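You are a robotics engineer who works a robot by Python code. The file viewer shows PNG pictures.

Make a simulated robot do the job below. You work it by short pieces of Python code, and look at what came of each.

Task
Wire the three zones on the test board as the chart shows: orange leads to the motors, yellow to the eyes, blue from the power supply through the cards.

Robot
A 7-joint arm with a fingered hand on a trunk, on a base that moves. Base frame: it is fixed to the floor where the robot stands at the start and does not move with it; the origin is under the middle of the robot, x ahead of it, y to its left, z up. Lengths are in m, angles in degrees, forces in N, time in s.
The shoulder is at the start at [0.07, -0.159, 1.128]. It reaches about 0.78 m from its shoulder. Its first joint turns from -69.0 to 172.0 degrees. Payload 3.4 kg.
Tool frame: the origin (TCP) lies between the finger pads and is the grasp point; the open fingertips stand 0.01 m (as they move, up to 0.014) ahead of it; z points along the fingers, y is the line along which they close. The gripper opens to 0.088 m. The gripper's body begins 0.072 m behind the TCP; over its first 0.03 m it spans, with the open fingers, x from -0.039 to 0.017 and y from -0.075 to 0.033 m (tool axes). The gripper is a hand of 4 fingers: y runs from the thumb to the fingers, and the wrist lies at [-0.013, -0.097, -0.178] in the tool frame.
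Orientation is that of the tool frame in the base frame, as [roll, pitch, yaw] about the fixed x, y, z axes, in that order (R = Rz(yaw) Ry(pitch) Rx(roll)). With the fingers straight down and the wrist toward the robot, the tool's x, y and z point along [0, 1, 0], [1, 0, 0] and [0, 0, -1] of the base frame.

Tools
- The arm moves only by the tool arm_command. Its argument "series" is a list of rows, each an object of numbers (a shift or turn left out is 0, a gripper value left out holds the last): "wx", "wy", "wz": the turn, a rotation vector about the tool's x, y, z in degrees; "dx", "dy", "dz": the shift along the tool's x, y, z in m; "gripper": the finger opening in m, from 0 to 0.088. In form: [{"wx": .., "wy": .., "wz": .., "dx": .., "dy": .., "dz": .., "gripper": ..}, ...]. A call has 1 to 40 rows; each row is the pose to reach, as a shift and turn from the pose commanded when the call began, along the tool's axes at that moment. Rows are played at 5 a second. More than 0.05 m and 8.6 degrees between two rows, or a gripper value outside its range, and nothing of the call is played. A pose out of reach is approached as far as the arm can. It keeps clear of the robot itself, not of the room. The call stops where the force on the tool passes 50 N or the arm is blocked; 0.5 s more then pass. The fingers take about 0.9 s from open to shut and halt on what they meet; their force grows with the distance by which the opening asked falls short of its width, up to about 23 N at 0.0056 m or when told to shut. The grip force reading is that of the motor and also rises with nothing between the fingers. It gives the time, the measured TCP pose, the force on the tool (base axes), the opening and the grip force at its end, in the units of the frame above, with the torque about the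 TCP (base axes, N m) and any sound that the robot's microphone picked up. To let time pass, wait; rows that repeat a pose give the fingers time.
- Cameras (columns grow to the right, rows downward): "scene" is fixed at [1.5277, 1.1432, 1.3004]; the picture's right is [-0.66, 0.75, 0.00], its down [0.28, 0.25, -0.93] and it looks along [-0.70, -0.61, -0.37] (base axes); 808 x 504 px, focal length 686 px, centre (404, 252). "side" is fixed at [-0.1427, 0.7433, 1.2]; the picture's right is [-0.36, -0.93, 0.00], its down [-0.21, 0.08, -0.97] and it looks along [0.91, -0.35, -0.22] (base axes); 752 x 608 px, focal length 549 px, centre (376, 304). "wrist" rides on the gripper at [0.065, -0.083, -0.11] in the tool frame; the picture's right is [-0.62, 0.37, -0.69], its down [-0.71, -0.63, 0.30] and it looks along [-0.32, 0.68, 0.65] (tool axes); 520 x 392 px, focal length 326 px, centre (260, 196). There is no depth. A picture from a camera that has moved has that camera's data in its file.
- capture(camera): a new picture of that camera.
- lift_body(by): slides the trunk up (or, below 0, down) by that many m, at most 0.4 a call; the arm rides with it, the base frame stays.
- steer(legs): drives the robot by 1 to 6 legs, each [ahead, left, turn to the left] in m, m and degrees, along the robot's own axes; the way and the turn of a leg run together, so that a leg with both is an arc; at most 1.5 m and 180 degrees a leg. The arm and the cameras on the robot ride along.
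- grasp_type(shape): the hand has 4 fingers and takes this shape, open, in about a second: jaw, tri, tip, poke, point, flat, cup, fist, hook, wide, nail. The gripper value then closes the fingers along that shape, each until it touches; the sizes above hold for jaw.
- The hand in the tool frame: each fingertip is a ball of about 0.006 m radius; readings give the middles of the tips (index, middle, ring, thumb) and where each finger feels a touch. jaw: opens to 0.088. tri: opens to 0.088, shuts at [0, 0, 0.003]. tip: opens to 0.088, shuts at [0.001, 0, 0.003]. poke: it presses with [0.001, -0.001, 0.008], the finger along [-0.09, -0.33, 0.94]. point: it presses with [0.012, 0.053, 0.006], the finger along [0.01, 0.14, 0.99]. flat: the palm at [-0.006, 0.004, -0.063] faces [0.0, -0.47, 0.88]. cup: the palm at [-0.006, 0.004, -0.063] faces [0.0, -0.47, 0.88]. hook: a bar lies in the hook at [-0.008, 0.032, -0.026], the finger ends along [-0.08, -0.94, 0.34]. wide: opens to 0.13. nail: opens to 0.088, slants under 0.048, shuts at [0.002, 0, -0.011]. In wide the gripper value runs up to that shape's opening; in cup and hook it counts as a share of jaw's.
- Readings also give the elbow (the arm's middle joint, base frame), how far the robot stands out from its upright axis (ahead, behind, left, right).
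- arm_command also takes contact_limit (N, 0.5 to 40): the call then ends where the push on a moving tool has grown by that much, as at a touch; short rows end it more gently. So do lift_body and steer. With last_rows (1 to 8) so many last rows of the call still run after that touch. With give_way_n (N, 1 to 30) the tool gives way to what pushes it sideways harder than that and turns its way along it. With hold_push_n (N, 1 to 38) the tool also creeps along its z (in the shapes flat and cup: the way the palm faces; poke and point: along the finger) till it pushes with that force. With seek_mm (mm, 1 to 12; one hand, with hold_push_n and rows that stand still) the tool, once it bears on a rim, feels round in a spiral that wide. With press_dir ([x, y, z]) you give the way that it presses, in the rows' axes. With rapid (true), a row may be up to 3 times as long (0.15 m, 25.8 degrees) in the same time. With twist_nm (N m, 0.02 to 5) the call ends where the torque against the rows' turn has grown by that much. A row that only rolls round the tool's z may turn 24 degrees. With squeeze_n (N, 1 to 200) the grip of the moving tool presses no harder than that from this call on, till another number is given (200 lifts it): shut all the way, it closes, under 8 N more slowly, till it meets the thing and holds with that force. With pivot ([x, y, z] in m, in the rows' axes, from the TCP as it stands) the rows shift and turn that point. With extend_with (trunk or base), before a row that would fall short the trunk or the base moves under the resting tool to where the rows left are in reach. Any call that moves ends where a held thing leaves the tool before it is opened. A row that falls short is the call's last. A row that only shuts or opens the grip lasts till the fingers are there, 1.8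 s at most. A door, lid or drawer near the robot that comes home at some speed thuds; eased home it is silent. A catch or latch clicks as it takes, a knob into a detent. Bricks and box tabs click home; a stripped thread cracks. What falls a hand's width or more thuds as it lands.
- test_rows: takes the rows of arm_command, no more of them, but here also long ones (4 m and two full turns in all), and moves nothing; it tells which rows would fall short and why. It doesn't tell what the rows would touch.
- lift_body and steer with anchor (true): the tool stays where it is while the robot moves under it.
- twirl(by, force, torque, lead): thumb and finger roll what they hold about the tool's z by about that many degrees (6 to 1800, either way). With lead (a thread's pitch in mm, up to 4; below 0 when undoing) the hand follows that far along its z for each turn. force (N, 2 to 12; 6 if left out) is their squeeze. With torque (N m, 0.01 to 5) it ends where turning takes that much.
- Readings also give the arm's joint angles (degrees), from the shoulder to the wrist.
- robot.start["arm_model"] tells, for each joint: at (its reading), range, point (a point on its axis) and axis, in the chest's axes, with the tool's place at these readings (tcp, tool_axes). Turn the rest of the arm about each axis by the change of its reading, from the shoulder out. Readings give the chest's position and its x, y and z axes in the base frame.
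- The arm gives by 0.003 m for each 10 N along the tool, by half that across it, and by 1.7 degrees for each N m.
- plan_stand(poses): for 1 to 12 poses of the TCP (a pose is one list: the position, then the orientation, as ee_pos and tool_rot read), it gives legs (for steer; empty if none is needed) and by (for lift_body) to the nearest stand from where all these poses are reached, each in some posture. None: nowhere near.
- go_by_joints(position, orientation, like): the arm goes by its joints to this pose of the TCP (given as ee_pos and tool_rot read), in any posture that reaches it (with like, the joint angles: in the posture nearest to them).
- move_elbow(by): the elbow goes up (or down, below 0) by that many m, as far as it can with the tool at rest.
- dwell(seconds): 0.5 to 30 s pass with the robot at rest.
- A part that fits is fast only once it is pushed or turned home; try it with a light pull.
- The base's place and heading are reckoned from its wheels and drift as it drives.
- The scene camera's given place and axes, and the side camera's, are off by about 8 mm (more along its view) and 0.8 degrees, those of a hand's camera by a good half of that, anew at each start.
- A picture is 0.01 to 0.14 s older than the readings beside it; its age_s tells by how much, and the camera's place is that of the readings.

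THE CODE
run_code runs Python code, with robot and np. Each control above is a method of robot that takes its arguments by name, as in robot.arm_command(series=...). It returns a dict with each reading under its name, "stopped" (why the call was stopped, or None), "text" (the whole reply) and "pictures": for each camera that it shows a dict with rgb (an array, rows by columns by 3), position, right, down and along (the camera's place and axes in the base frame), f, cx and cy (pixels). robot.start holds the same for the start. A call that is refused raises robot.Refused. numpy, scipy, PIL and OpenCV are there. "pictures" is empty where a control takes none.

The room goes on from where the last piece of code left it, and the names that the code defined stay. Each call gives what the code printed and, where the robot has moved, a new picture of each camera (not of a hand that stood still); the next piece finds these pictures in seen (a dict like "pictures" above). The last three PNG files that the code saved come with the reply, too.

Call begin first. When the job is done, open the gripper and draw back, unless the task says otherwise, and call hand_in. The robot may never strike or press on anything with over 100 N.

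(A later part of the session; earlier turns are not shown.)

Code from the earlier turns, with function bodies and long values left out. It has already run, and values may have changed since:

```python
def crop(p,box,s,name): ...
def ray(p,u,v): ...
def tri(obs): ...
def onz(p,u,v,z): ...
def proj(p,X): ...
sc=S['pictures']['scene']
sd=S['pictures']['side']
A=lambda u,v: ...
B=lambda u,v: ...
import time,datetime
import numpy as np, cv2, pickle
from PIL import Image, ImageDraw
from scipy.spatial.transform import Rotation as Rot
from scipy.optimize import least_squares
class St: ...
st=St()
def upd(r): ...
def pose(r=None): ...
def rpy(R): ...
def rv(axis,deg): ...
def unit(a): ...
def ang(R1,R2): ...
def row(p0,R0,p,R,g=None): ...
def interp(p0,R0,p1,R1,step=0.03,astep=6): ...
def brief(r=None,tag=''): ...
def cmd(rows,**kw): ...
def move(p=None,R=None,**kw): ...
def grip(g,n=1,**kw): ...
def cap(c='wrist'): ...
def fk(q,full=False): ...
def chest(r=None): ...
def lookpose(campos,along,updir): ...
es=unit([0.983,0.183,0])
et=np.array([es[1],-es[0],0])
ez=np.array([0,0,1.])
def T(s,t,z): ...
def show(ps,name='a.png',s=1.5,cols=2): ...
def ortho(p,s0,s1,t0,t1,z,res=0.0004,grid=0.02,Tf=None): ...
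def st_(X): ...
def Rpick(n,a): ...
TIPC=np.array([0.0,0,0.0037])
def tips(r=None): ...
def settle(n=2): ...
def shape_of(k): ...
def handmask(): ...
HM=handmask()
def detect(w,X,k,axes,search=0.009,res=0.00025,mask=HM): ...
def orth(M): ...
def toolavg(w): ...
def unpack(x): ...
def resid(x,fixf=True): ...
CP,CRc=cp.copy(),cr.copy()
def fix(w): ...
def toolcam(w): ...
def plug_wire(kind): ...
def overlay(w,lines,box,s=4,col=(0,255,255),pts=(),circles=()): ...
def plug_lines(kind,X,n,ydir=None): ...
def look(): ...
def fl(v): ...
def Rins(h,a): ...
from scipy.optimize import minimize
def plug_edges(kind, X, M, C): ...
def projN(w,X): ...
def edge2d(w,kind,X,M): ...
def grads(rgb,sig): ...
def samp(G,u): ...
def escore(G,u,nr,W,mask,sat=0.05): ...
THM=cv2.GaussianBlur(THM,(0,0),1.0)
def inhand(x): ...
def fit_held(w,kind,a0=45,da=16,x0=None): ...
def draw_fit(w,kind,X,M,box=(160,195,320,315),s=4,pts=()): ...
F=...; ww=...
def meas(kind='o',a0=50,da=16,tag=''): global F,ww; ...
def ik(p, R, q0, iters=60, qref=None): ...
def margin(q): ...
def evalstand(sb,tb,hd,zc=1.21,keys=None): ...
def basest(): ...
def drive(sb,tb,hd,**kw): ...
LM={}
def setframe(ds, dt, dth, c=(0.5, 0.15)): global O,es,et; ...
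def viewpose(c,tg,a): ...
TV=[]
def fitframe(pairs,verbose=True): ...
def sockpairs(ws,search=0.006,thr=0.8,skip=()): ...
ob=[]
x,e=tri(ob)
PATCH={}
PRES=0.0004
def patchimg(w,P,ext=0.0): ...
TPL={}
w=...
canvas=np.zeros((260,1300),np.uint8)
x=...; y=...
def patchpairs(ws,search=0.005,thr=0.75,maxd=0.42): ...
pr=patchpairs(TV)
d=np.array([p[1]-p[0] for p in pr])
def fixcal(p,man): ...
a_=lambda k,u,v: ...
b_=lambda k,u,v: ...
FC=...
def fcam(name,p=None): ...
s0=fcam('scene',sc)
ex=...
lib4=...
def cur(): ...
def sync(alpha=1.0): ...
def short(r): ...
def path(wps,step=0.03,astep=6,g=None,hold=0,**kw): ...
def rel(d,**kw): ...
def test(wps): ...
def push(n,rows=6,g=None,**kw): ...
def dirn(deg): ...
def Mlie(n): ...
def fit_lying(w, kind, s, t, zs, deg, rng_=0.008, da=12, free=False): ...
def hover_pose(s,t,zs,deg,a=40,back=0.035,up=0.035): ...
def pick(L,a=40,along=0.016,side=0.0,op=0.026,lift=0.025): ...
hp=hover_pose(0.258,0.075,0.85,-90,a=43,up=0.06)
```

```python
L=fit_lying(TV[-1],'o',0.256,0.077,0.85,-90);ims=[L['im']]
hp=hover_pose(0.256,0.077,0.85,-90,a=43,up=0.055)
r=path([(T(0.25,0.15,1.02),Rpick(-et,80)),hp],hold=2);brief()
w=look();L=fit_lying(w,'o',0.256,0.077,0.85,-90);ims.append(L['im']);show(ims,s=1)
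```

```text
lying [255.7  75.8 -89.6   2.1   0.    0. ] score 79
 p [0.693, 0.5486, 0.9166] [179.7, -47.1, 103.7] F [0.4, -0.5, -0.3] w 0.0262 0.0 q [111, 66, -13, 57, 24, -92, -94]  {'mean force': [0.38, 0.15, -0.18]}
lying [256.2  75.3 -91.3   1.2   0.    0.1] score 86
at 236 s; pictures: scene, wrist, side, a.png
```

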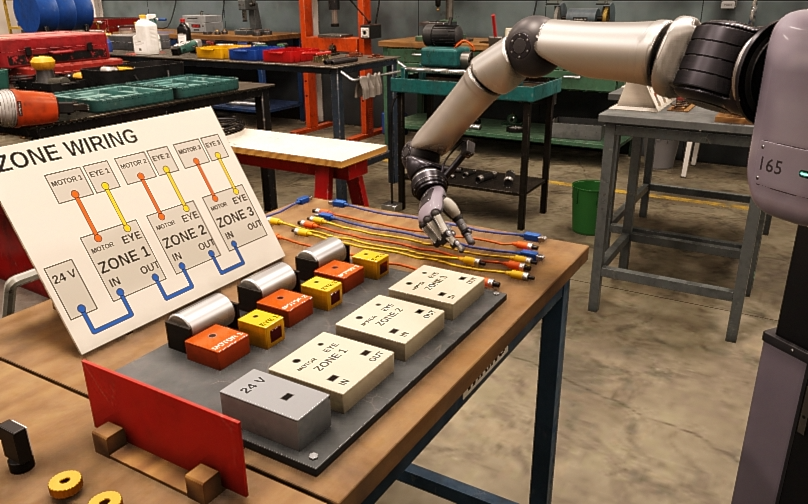

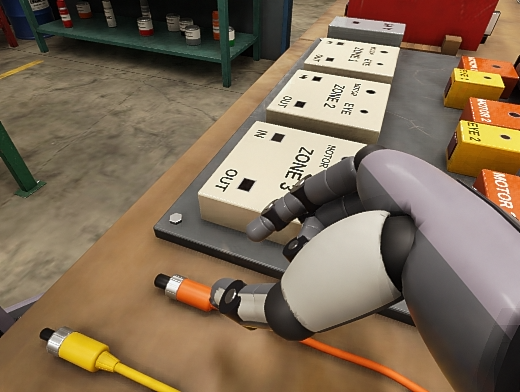

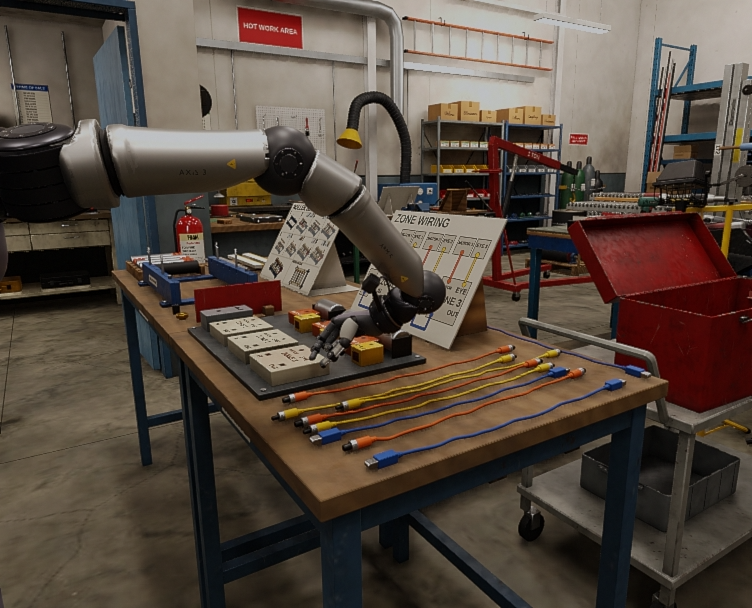

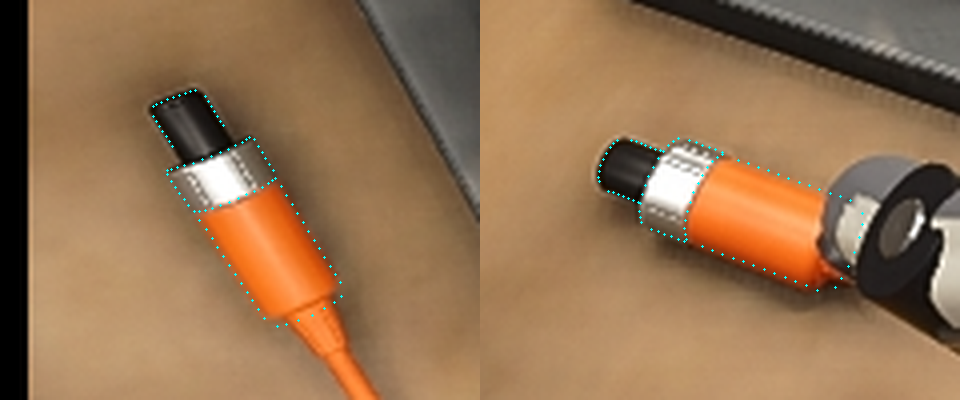

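```python
ok=pick(L,a=43,along=0.015,side=-0.001);print(ok);brief()
show([meas('o',45)],s=1)
```

```text
down [-0.0002  0.0017] [-0.02, -0.43, 1.99] [[-0.004, 0.018, 0.01], None, None, [-0.004, -0.021, 0.011]]
held 0.01 6.8 [[0.0012, 0.0054, 0.0029], None, None, [0.0005, -0.011, 0.0044]]
lifted 0.0089 10.2 [[0.0027, 0.0053, 0.0044], None, None, [0.0008, -0.0088, 0.0013]]
True
 p [0.6865, 0.5834, 0.8847] [-179.8, -47.1, 105.0] F [0.8, 0.3, -0.1] w 0.0089 10.2 q [111, 66, -13, 66, 22, -84, -98]  {'mean force': [-0.04, -0.24, -0.05], 'touch': [[0.0027, 0.0053, 0.0044], None, None, [0.0008, -0.0088, 0.0013]]}
 [42.5  4.7  1.5 18.2 -2.3 -0.6] 79 tip [0.2517 0.0482 0.8813] tilt s,t [ -6.1 -57. ]
at 246 s; pictures: scene, wrist, side, a.png
```

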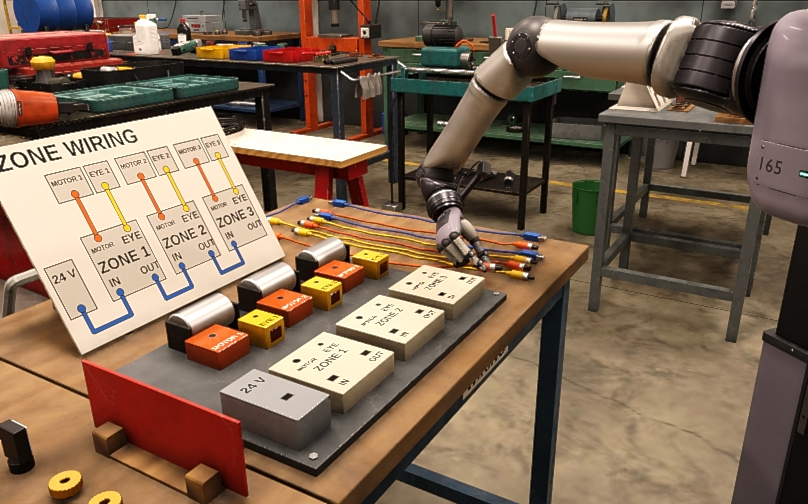

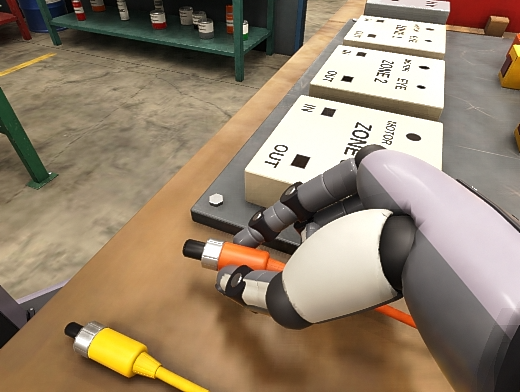

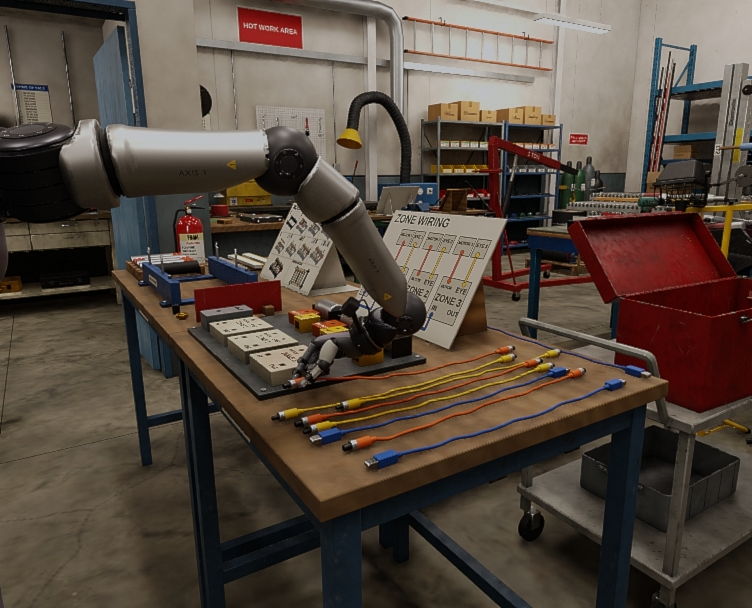

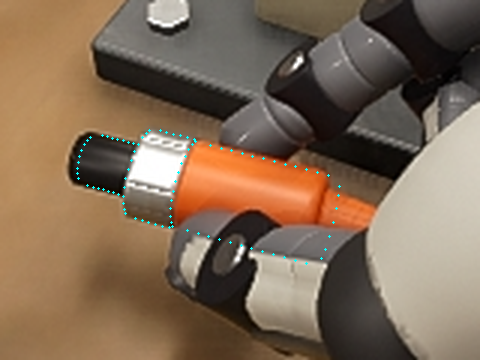

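```python
lib5=r'''
def fit_held(w,kind,a0=45,da=16,x0=None,y0=0.0,sk=6.0):
    tc=toolcam(w)
    def cost(x,G):
        X,M=inhand(x);u,nr,W=edge2d(tc,kind,X,M)
        return -escore(G,u,nr,W,THM)+0.5*(((x[1]-2)/sk)**2+(x[2]/6)**2+((x[4]+1)/1.5)**2+((x[5]-y0)/0.7)**2+((x[0]-a0)/25)**2)
    G2=grads(w['rgb'],1.3);G1=grads(w['rgb'],0.6)
    if x0 is None:
        C=[np.array([a,k,0,l,c,y0]) for a in np.arange(a0-da,a0+da+1,4) for k in(-3,3,9) for l in np.arange(10,24,1.0) for c in(-3,-1,1)]
    else:
        C=[np.array(x0,float)+np.array([a,k,0,l,c,0]) for a in(-8,-4,0,4,8) for k in(-4,0,4) for l in(-2,-1,0,1,2) for c in (-1,0,1)]
    C.sort(key=lambda x:cost(x,G2));res=[]
    for x in C[:6]:
        for G,sc in((G2,1),(G1,0.5),(G1,0.3)):
            sim=np.vstack([x,x+np.diag([3,2.5,3,0.7,0.7,0.5])*sc])
            o=minimize(cost,x,args=(G,),method='Nelder-Mead',options=dict(initial_simplex=sim,xatol=0.03,fatol=0.01,maxfev=400));x=o.x
        res.append((o.fun,x))
    res.sort(key=lambda a:a[0]);x=res[0][1];X,M=inhand(x)
    return dict(x=x,X=X,M=M,score=-res[0][0],tip=X+0.010*M[:,2],n=M[:,2],kind=kind,all=res)
def touchy():
    t=st.r.get('touch');f=st.r['fingertips']
    y=(f[0][1]+f[3][1])/2+0.0005
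    if t and t[0] and t[3]: y=(y+(t[0][1]+t[3][1])/2)/2
    return y*1e3
def meas(kind='o',a0=50,da=16,tag='',x0=None):
    global F,ww
    ww=look();F=fit_held(ww,kind,a0=a0,da=da,y0=touchy(),x0=x0);p,Rr=ww['tool']
    n=Rr@F['n'];print(tag,np.round(F['x'],1),round(F['score']),'tip',st_(p+Rr@F['tip']),'n s,t,z',np.round([n@es,n@et,n[2]],3))
    return draw_fit(toolcam(ww),kind,F['X'],F['M'],s=4)
'''
open('lib5.py','w').write(lib5);exec(lib5)
t0=time.time();im=meas('o',45);print(time.time()-t0,touchy())
for f_,x in F['all']: print(round(f_,1),np.round(x,1))
p,Rr=ww['tool'];ims=[im]
for nm in('scene','side'):
    c=fcam(nm);X=p+Rr@F['X'];u=proj(c,X).astype(int)
    ims.append(draw_fit(c,'o',X,Rr@F['M'],(u[0]-26,u[1]-20,u[0]+27,u[1]+20),12)[:480,:636])
Image.fromarray(np.hstack(ims)).save('a.png')
```

```text
[49.  10.  -0.8 17.9 -1.1 -1.3] 97 tip [0.2486 0.0489 0.8856] n s,t,z [-0.198 -0.975  0.104]
6.365384817123413 -1.8
-97.4 [49.  10.  -0.8 17.9 -1.1 -1.3]
-97.4 [48.9 10.  -0.7 17.9 -1.1 -1.3]
-97.3 [49.2 10.1 -0.8 17.9 -1.3 -1.2]
-97.3 [48.9  9.9 -0.6 17.9 -1.1 -1.3]
-97.3 [48.9 10.  -0.4 17.9 -1.1 -1.3]
-97.3 [48.8  9.9 -0.7 17.9 -1.  -1.4]
at 247 s; pictures: a.png
```

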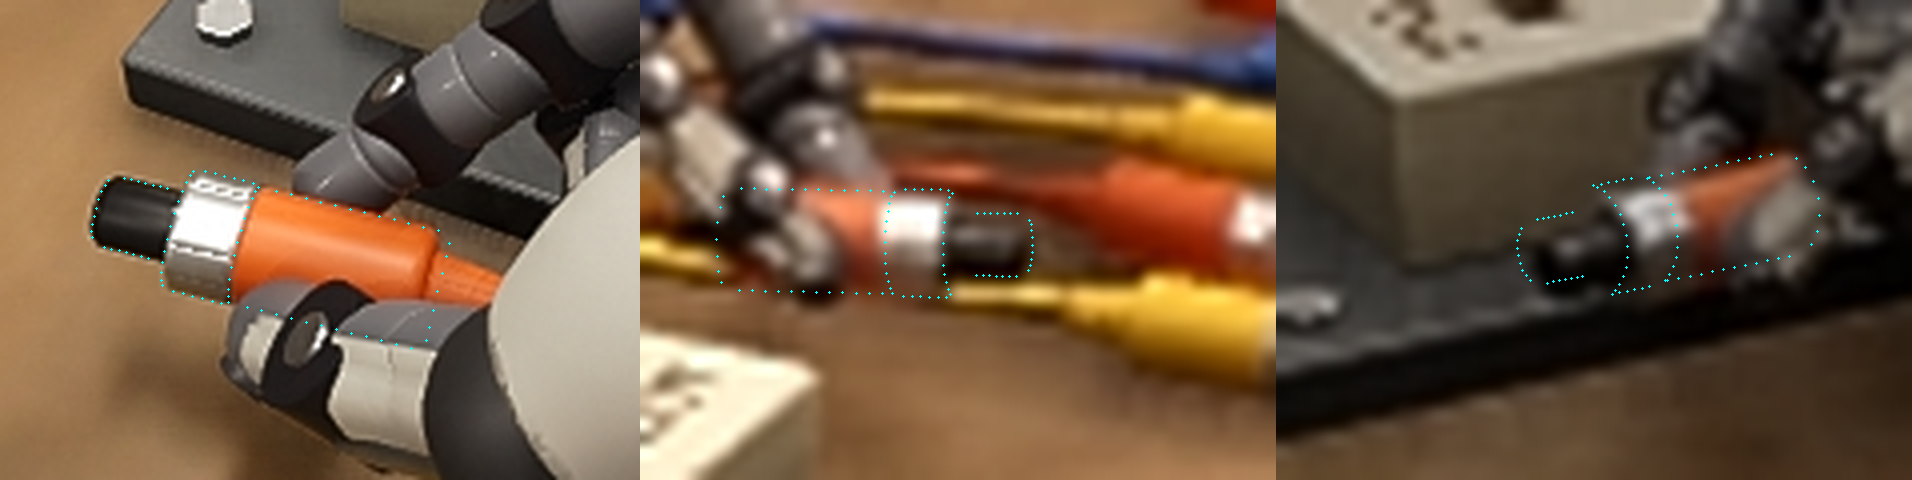

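```python
def Rn(yaw,elev,a=45):
    # tool orientation that gives the nose the heading yaw and the elevation elev (deg)
    return Rpick(dirn(yaw),a-elev)
for yw,el in [(-90,0),(-60,20),(-45,30),(-20,45),(0,45)]:
    wps=[(T(0.25,0.10,1.0),Rn(-90,0)),(T(0.26,0.16,1.18),Rn((yw-90)/2,el/2)),(T(0.28,0.18,1.38),Rn(yw,el)),(T(0.37,0.10,1.42),Rn(yw,el)),(T(0.45,0.15,1.28),Rn(yw,el/2)),(T(0.58,0.22,1.12),Rn((yw-70)/2,-30)),(T(0.662,0.28,0.96),Rn(-70,-90))]
    print(yw,el,test(wps))
```

```text
-90 0 would fall short: row 3, 4, 5 (row 3: joint 6 at its end (1 is at the shoulder); short by 0.17 m and 2.0 degrees; another posture of the arm reaches the last pose; with extend_with the robot looks for a place from which the rows are in reach)

-60 20 would fall short: row 3 (row 3: joint 6 at its end (1 is at the shoulder); short by 0.011 m and 1.0 degrees; another posture of the arm reaches the last pose; with extend_with the robot looks for a place from which the rows are in reach)

-45 30 ok
-20 45 ok
0 45 ok
at 247 s; pictures: scene, wrist, side
```

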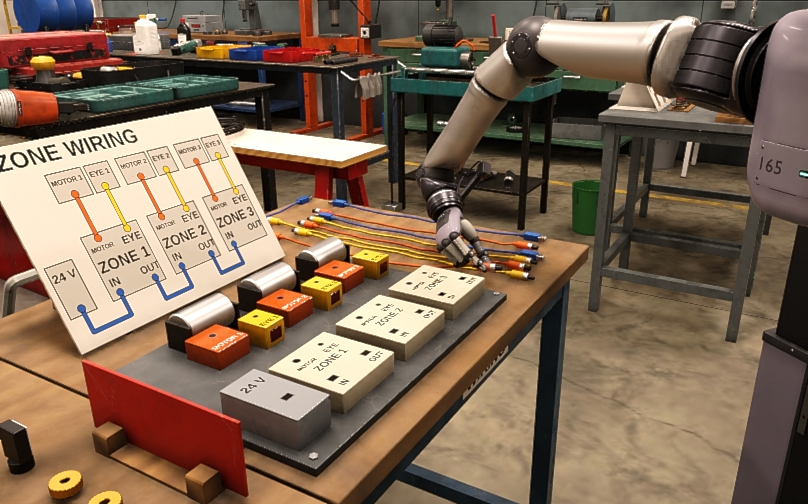

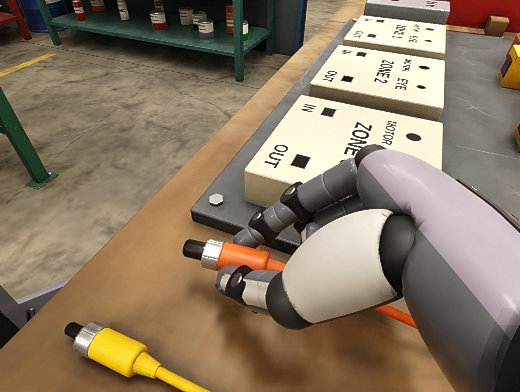

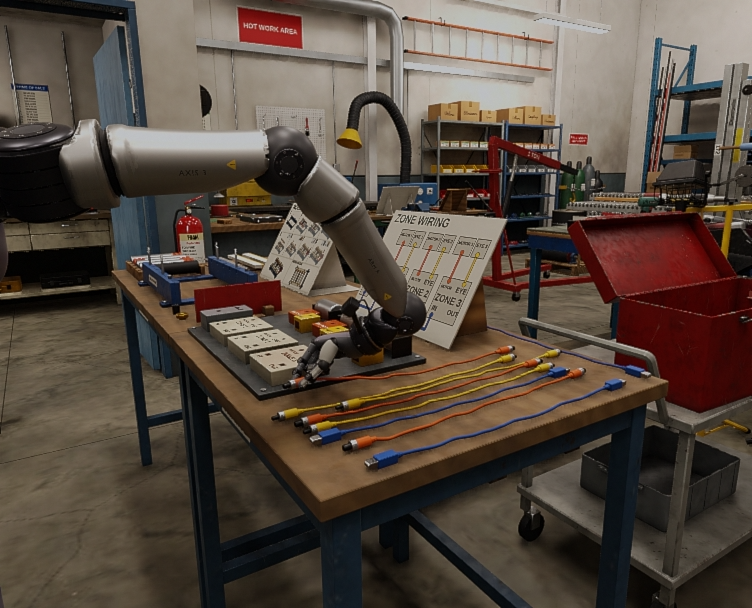

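```python
wps=[(T(0.25,0.10,1.0),Rn(-90,0)),(T(0.26,0.15,1.18),Rn(-60,20)),(T(0.28,0.17,1.33),Rn(-30,40))]
r=path(wps,step=0.015,astep=4,hold=3);brief();print(r['elbow'])
im=meas('o',x0=F['x']);show([im],s=1)
```

```text
p [0.7279, 0.5028, 1.3298] [178.2, -85.6, 45.4] F [0.3, 0.4, -0.2] w 0.0089 10.1 q [170, 29, -75, 86, 82, -104, -32]  {'mean force': [-0.1, -0.02, -0.15], 'touch': [[0.0027, 0.0051, 0.0034], None, None, [0.0028, -0.0093, 0.0031]]}
[0.5846, 0.7213, 1.4391]
 [53.4  2.  -1.7 19.6 -1.8 -1.1] 91 tip [0.2967 0.1539 1.351 ] n s,t,z [ 0.551 -0.358  0.754]
at 255 s; pictures: scene, wrist, side, a.png
```

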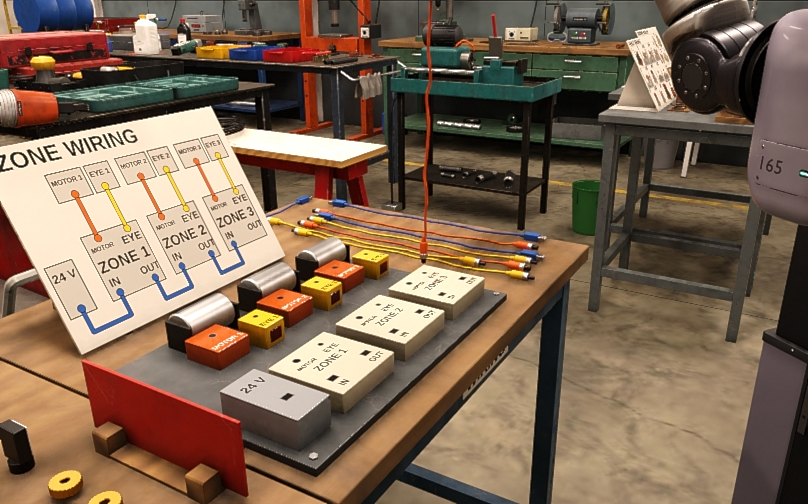

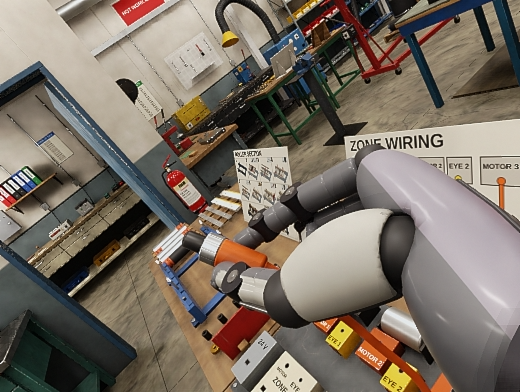

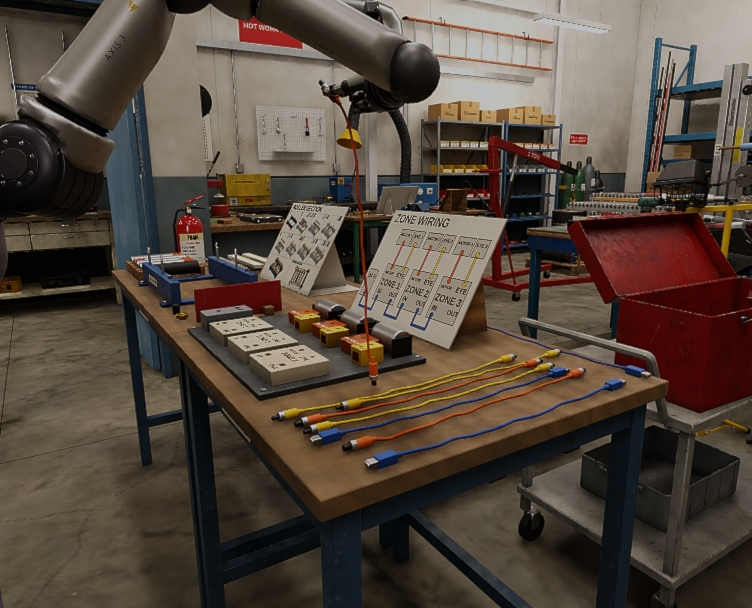

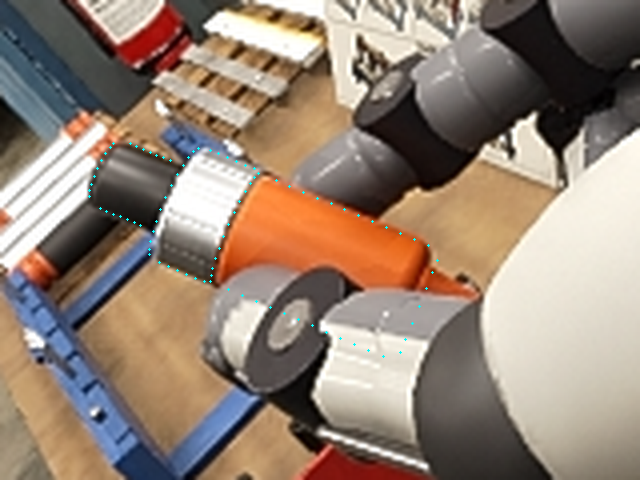

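```python
def tri2(a,b,S_=None):
    S_=S_ or seen
    x,e=tri([(fcam('scene',S_['scene']),*a),(fcam('side',S_['side']),*b)]);return st_(x),e
tl,e=tri2((423,263),(374,386));print(tl,e)
off=tl-st_(cur()[0]);print(off)
def ease(wps,n,**kw):
    # smooth start and stop through the waypoints, n rows
    K=[cur()]+[(np.array(p),R) for p,R in wps];d=np.cumsum([0]+[max(np.linalg.norm(K[i+1][0]-K[i][0]),ang(K[i][1],K[i+1][1])*0.003) for i in range(len(K)-1)])
    P=[]
    for k in range(1,n+1):
        u=d[-1]*(1-np.cos(np.pi*k/n))/2;i=min(np.searchsorted(d,u,side='left')-1,len(K)-2);i=max(i,0);f=(u-d[i])/(d[i+1]-d[i])
        P.append((K[i][0]+f*(K[i+1][0]-K[i][0]),K[i][1]@Rot.from_rotvec(f*Rot.from_matrix(K[i][1].T@K[i+1][1]).as_rotvec()).as_matrix()))
    return path(P,step=0.049,astep=8.4,**kw)
Rh=Rn(-30,40)
tg=np.array([0.335,0.10,0.905])-off
wps=[(cur()[0]+0.055*ez,Rh),(T(*tg),Rh)];print(test(wps))
r=ease(wps,20,hold=6);brief()
```

```text
[0.23   0.2074 0.8556] [0.0001, 0.0001]
[-0.0494  0.0378 -0.4744]
ok
 p [0.8059, 0.6312, 1.3794] [178.4, -85.2, 45.2] F [0.6, -0.4, -0.1] w 0.0089 10.3 q [168, -3, -73, 116, 92, -104, -32]  {'mean force': [0.0, 0.07, -0.41], 'touch': [[0.0037, 0.0048, 0.0033], None, None, [0.004, -0.0088, 0.0033]]}
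at 262 s; pictures: scene, wrist, side
```

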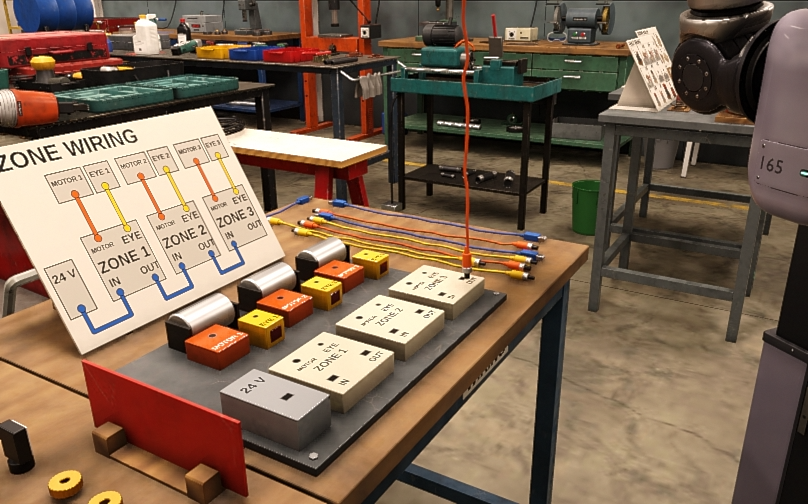

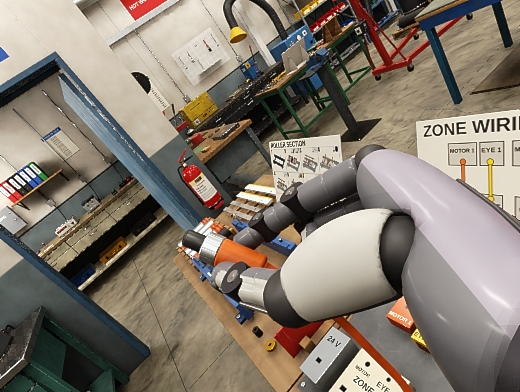

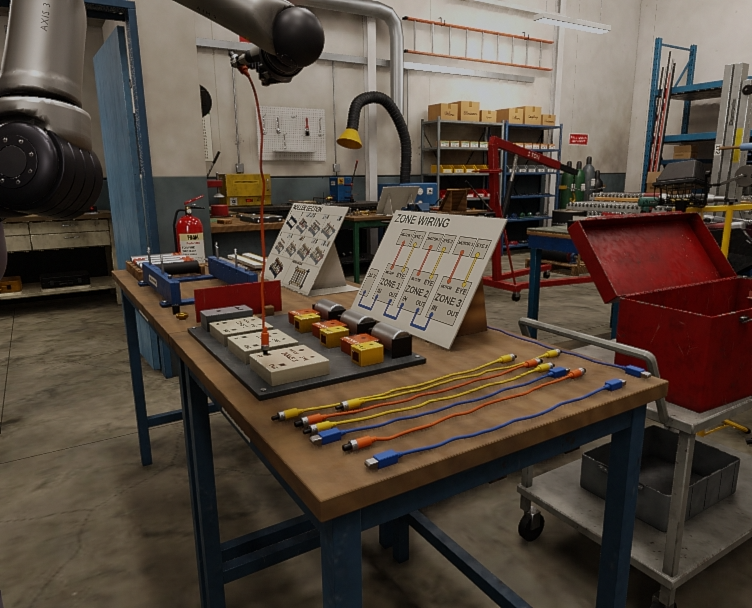

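```python
def orange_tip(c,guess,rad=14):
    u=proj(c,T(*guess)).astype(int);return u
upd(robot.dwell(seconds=4))
for i in range(3):
    a,b=fcam('scene'),fcam('side')
    out=[]
    for c in(a,b):
        u=proj(c,T(0.335,0.10,0.93)).astype(int);im=c['rgb'][u[1]-8:u[1]+8,u[0]-30:u[0]+30].astype(float)
        m=(im[...,0]>1.8*im[...,1])&(im[...,0]>70);yy,xx=np.nonzero(m);out.append((c,xx.mean()+u[0]-30+.5,yy.mean()+u[1]-8+.5))
    print(st_(tri(out)[0]));upd(robot.dwell(seconds=0.5))
p0=st_(cur()[0]);print(p0)
wps=[(T(*(p0+[0.012,0.008,-0.012])),Rh),(T(0.46,0.12,1.335),Rn(-30,35)),(T(0.56,0.19,1.23),Rn(-40,10)),(T(0.63,0.24,1.10),Rn(-55,-35)),(T(0.655,0.27,0.99),Rn(-70,-85))]
print(test(wps))
```

```text
[0.3524 0.066  0.9367]
[0.3613 0.0818 0.9348]
[0.3508 0.1018 0.9332]
[0.3841 0.0621 1.3794]
ok
at 271 s; pictures: scene, wrist, side
```

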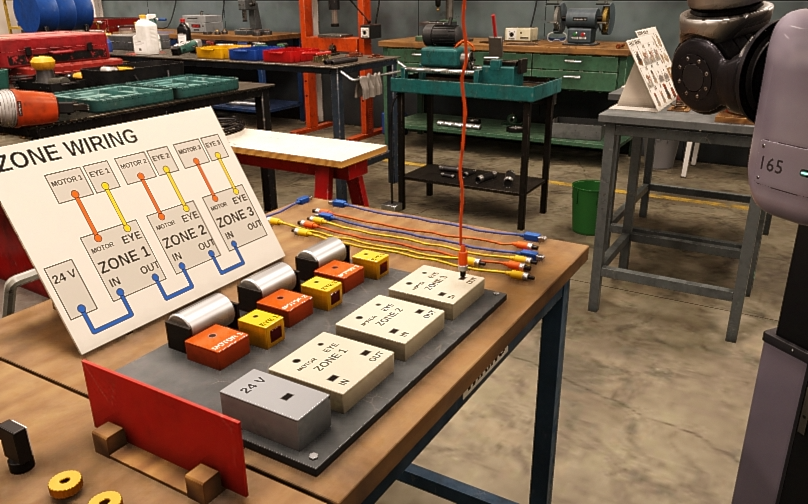

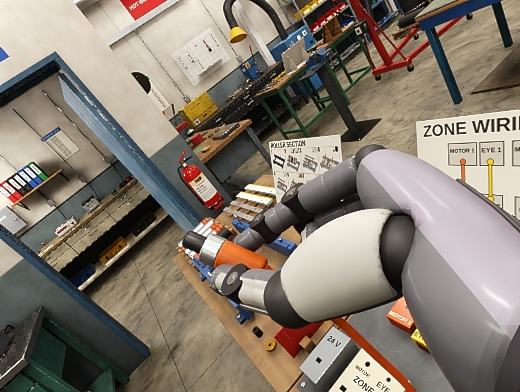

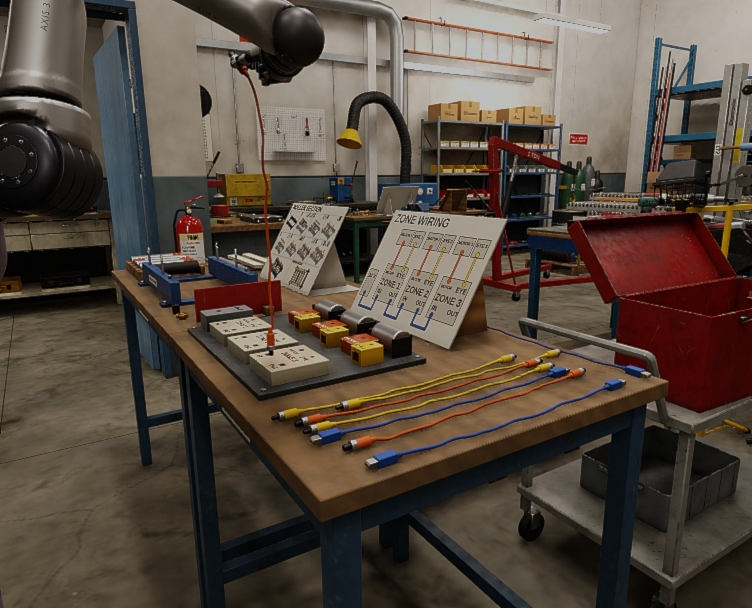

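```python
r=ease([(T(*(p0+[-0.002,0.02,0.0])),Rh),(T(*(p0+[-0.002,0.022,-0.017])),Rh)],18,hold=8)
ims=[fcam('scene')['rgb'][190:330,380:530]]
wps=[(T(0.46,0.125,1.33),Rn(-30,35)),(T(0.55,0.19,1.22),Rn(-40,10))]
r=ease(wps,28,hold=3);brief()
ims.append(fcam('scene')['rgb'][190:330,380:530]);show(ims,s=3)
```

```text
p [0.9983, 0.5449, 1.2199] [180.0, -55.0, 53.6] F [0.3, -0.2, 0.4] w 0.0084 10.5 q [134, 6, -54, 79, 99, -84, -43]  {'mean force': [-0.07, 0.01, -0.26], 'touch': [[0.0017, 0.0051, 0.0035], None, None, [0.0021, -0.0087, 0.0026]]}
at 286 s; pictures: scene, wrist, side, a.png
```

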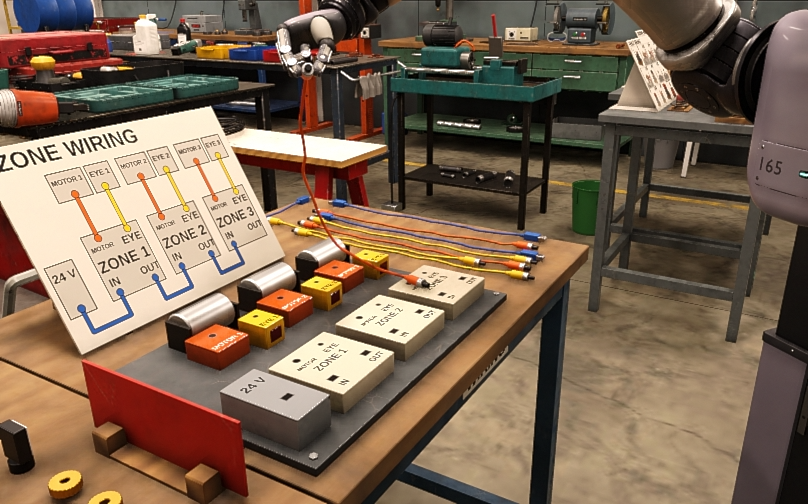

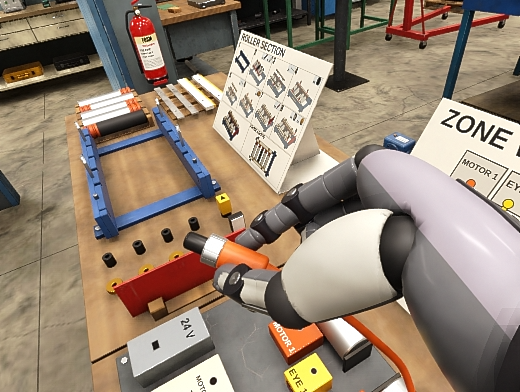

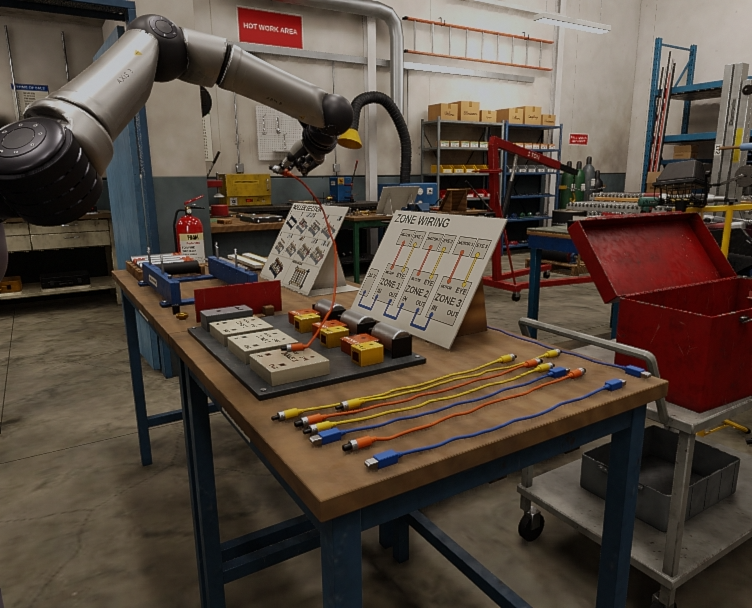

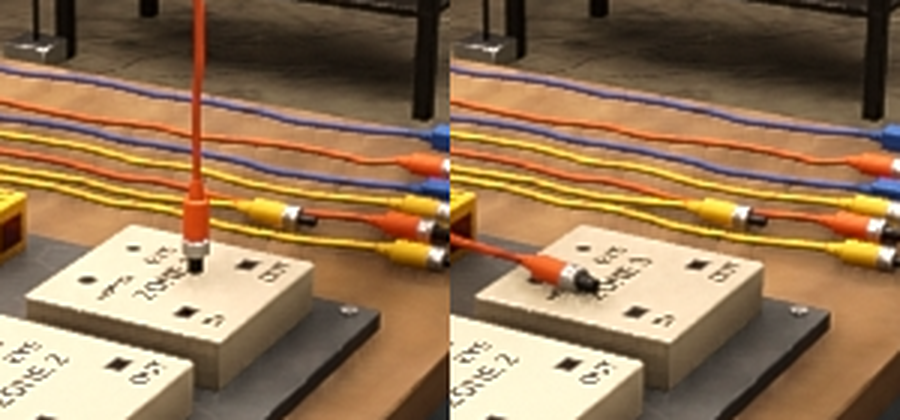

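```python
def Ralign(F,yaw):
    # tool orientation that puts the held plug's axis straight down, the hand leaning toward yaw
    R0=Rins(dirn(yaw),F['x'][0]);n=R0@F['n'];ax=np.cross(n,-ez)
    return rv(ax,np.degrees(np.arcsin(np.linalg.norm(ax))))@R0 if np.linalg.norm(ax)>1e-9 else R0
im0=meas('o',x0=F['x'])
Ri=Rins(dirn(-70),46)
wps=[(T(0.60,0.22,1.10),Rn(-55,-35)),(T(0.645,0.26,0.99),Rn(-70,-80)),(T(*LM['M1'])+0.03*ez-Ri@F['tip'],Ri)]
print(test(wps))
r=ease(wps,30,hold=3);brief()
im=meas('o',x0=F['x']);show([im0,im],s=1)
```

```text
[56.1  4.4 -0.2 18.1 -0.9 -1.9] 95 tip [0.5685 0.1685 1.2279] n s,t,z [ 0.664 -0.657  0.359]
ok
 p [1.135, 0.4815, 0.9518] [179.3, 45.8, 83.1] F [0.1, 0.0, 0.5] w 0.0092 10.7 q [90, -13, -57, 50, 94, -10, -89]  {'mean force': [-0.14, -0.33, -0.28], 'touch': [[0.0027, 0.004, 0.0036], None, None, [0.0011, -0.0095, 0.0019]]}
 [60.9 12.5 -0.4 18.1 -0.7 -2.6] 114 tip [0.6602 0.2775 0.922 ] n s,t,z [-0.108 -0.312 -0.944]
at 293 s; pictures: scene, wrist, side, a.png
```

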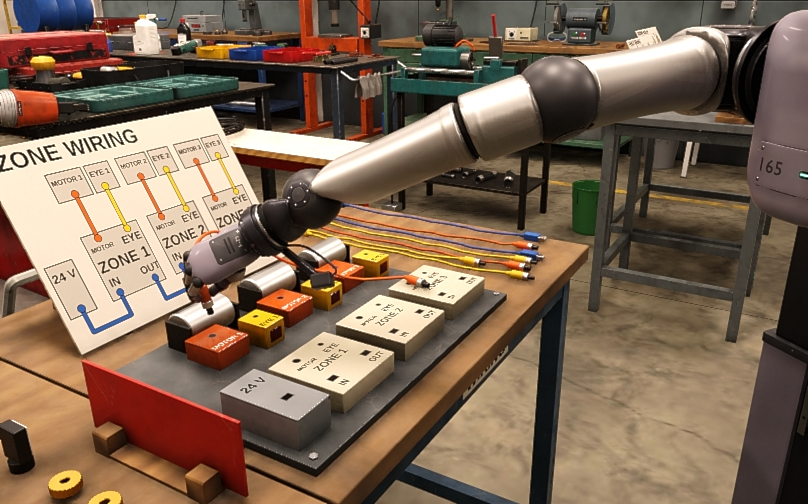

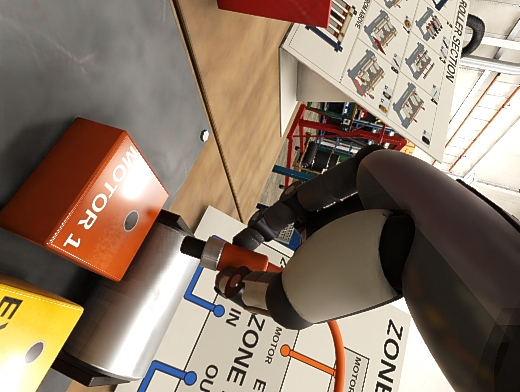

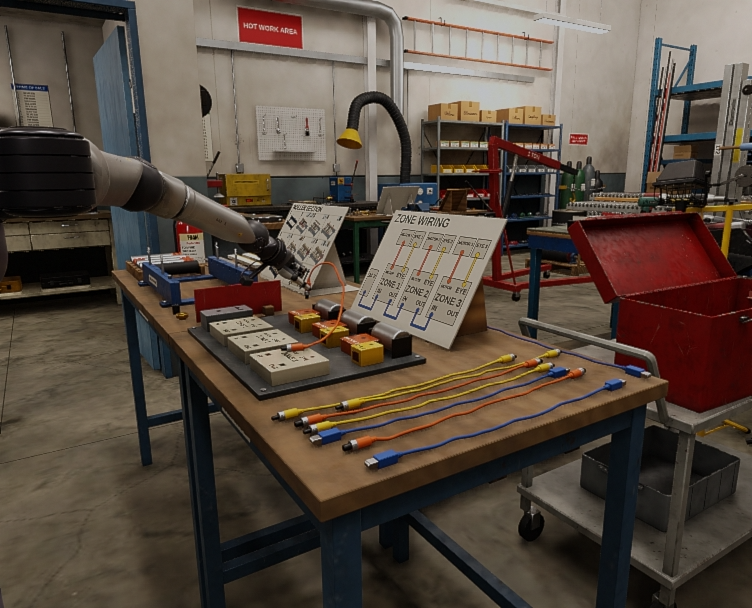

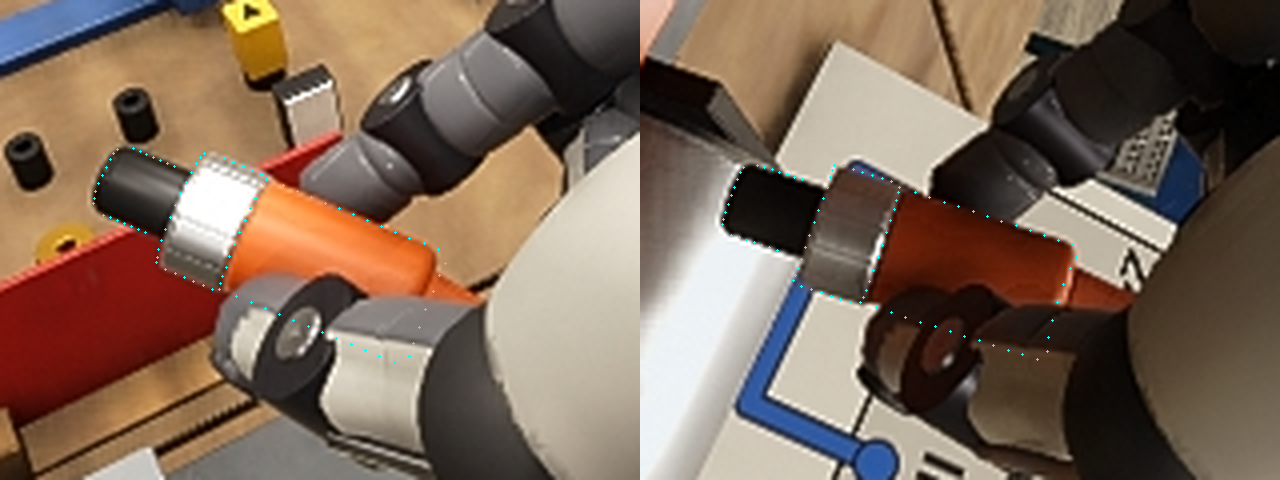

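```python
def xcheck(F,w,name='b.png'):
    p,Rr=w['tool'];ims=[]
    for nm in('scene','side'):
        c=fcam(nm);X=p+Rr@F['X'];u=proj(c,X-0.01*Rr@F['n']).astype(int);box=(u[0]-22,u[1]-26,u[0]+22,u[1]+26)
        ims+=[draw_fit(c,F['kind'],X,Rr@F['M'],box,9),overlay(c,[],box,9)]
    Image.fromarray(np.hstack(ims)).save(name)
xcheck(F,ww)
for f_,x in F['all']: print(round(f_,1),np.round(x,1))
print(st.r['fingertips'])
```

```text
-114.0 [60.9 12.5 -0.4 18.1 -0.7 -2.6]
-113.8 [59.7 11.6  0.  17.9  0.1 -3.2]
-113.8 [59.7 11.6 -0.  17.9  0.1 -3.2]
-113.8 [59.7 11.6  0.  17.9  0.1 -3.2]
-113.8 [59.7 11.6  0.  17.9  0.1 -3.2]
-113.8 [59.7 11.5 -0.  17.9  0.1 -3.2]
[[0.0041, 0.0065, 0.0025], [-0.0062, -0.0026, -0.0491], [-0.0205, -0.0029, -0.0565], [-0.0004, -0.0141, 0.0021]]
at 293 s; pictures: b.png
```

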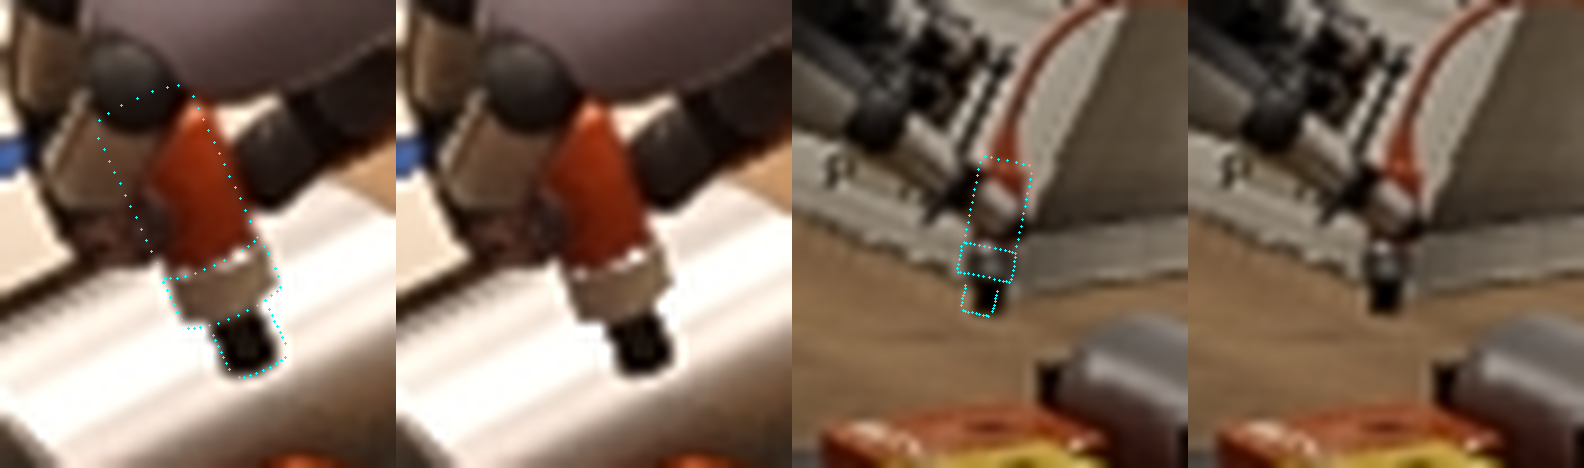

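```python
p,Rr=ww['tool'];ims=[]
for nm in('scene','side'):
    c=fcam(nm);X=p+Rr@CP;u=proj(c,X).astype(int);box=(u[0]-45,u[1]-40,u[0]+45,u[1]+40)
    ims.append(overlay(c,[np.array([X-0.02*ez,X+0.02*ez]),np.array([X-0.02*es,X+0.02*es]),np.array([X-0.02*et,X+0.02*et])],box,7))
Image.fromarray(np.hstack(ims)).save('b.png');print(st_(p+Rr@CP))
r=cmd([{'gripper':0.0}]*5,squeeze_n=12);print(r['gripper_force'],r['fingertips'],r.get('touch'))
im=meas('o',x0=F['x'])
```

```text
[0.6299 0.136  0.9827]
5.2 [[0.0015, 0.0082, 0.0036], [-0.0062, -0.0026, -0.0491], [-0.0206, -0.0034, -0.0556], [0.0032, -0.0137, 0.0037]] [[0.0003, 0.0049, 0.0032], None, None, [0.0023, -0.0097, 0.0026]]
 [62.4 -1.3 -0.2 17.5 -1.5 -2.2] 120 tip [0.6668 0.2799 0.922 ] n s,t,z [ 0.126 -0.259 -0.958]
at 294 s; pictures: scene, wrist, side, b.png
```

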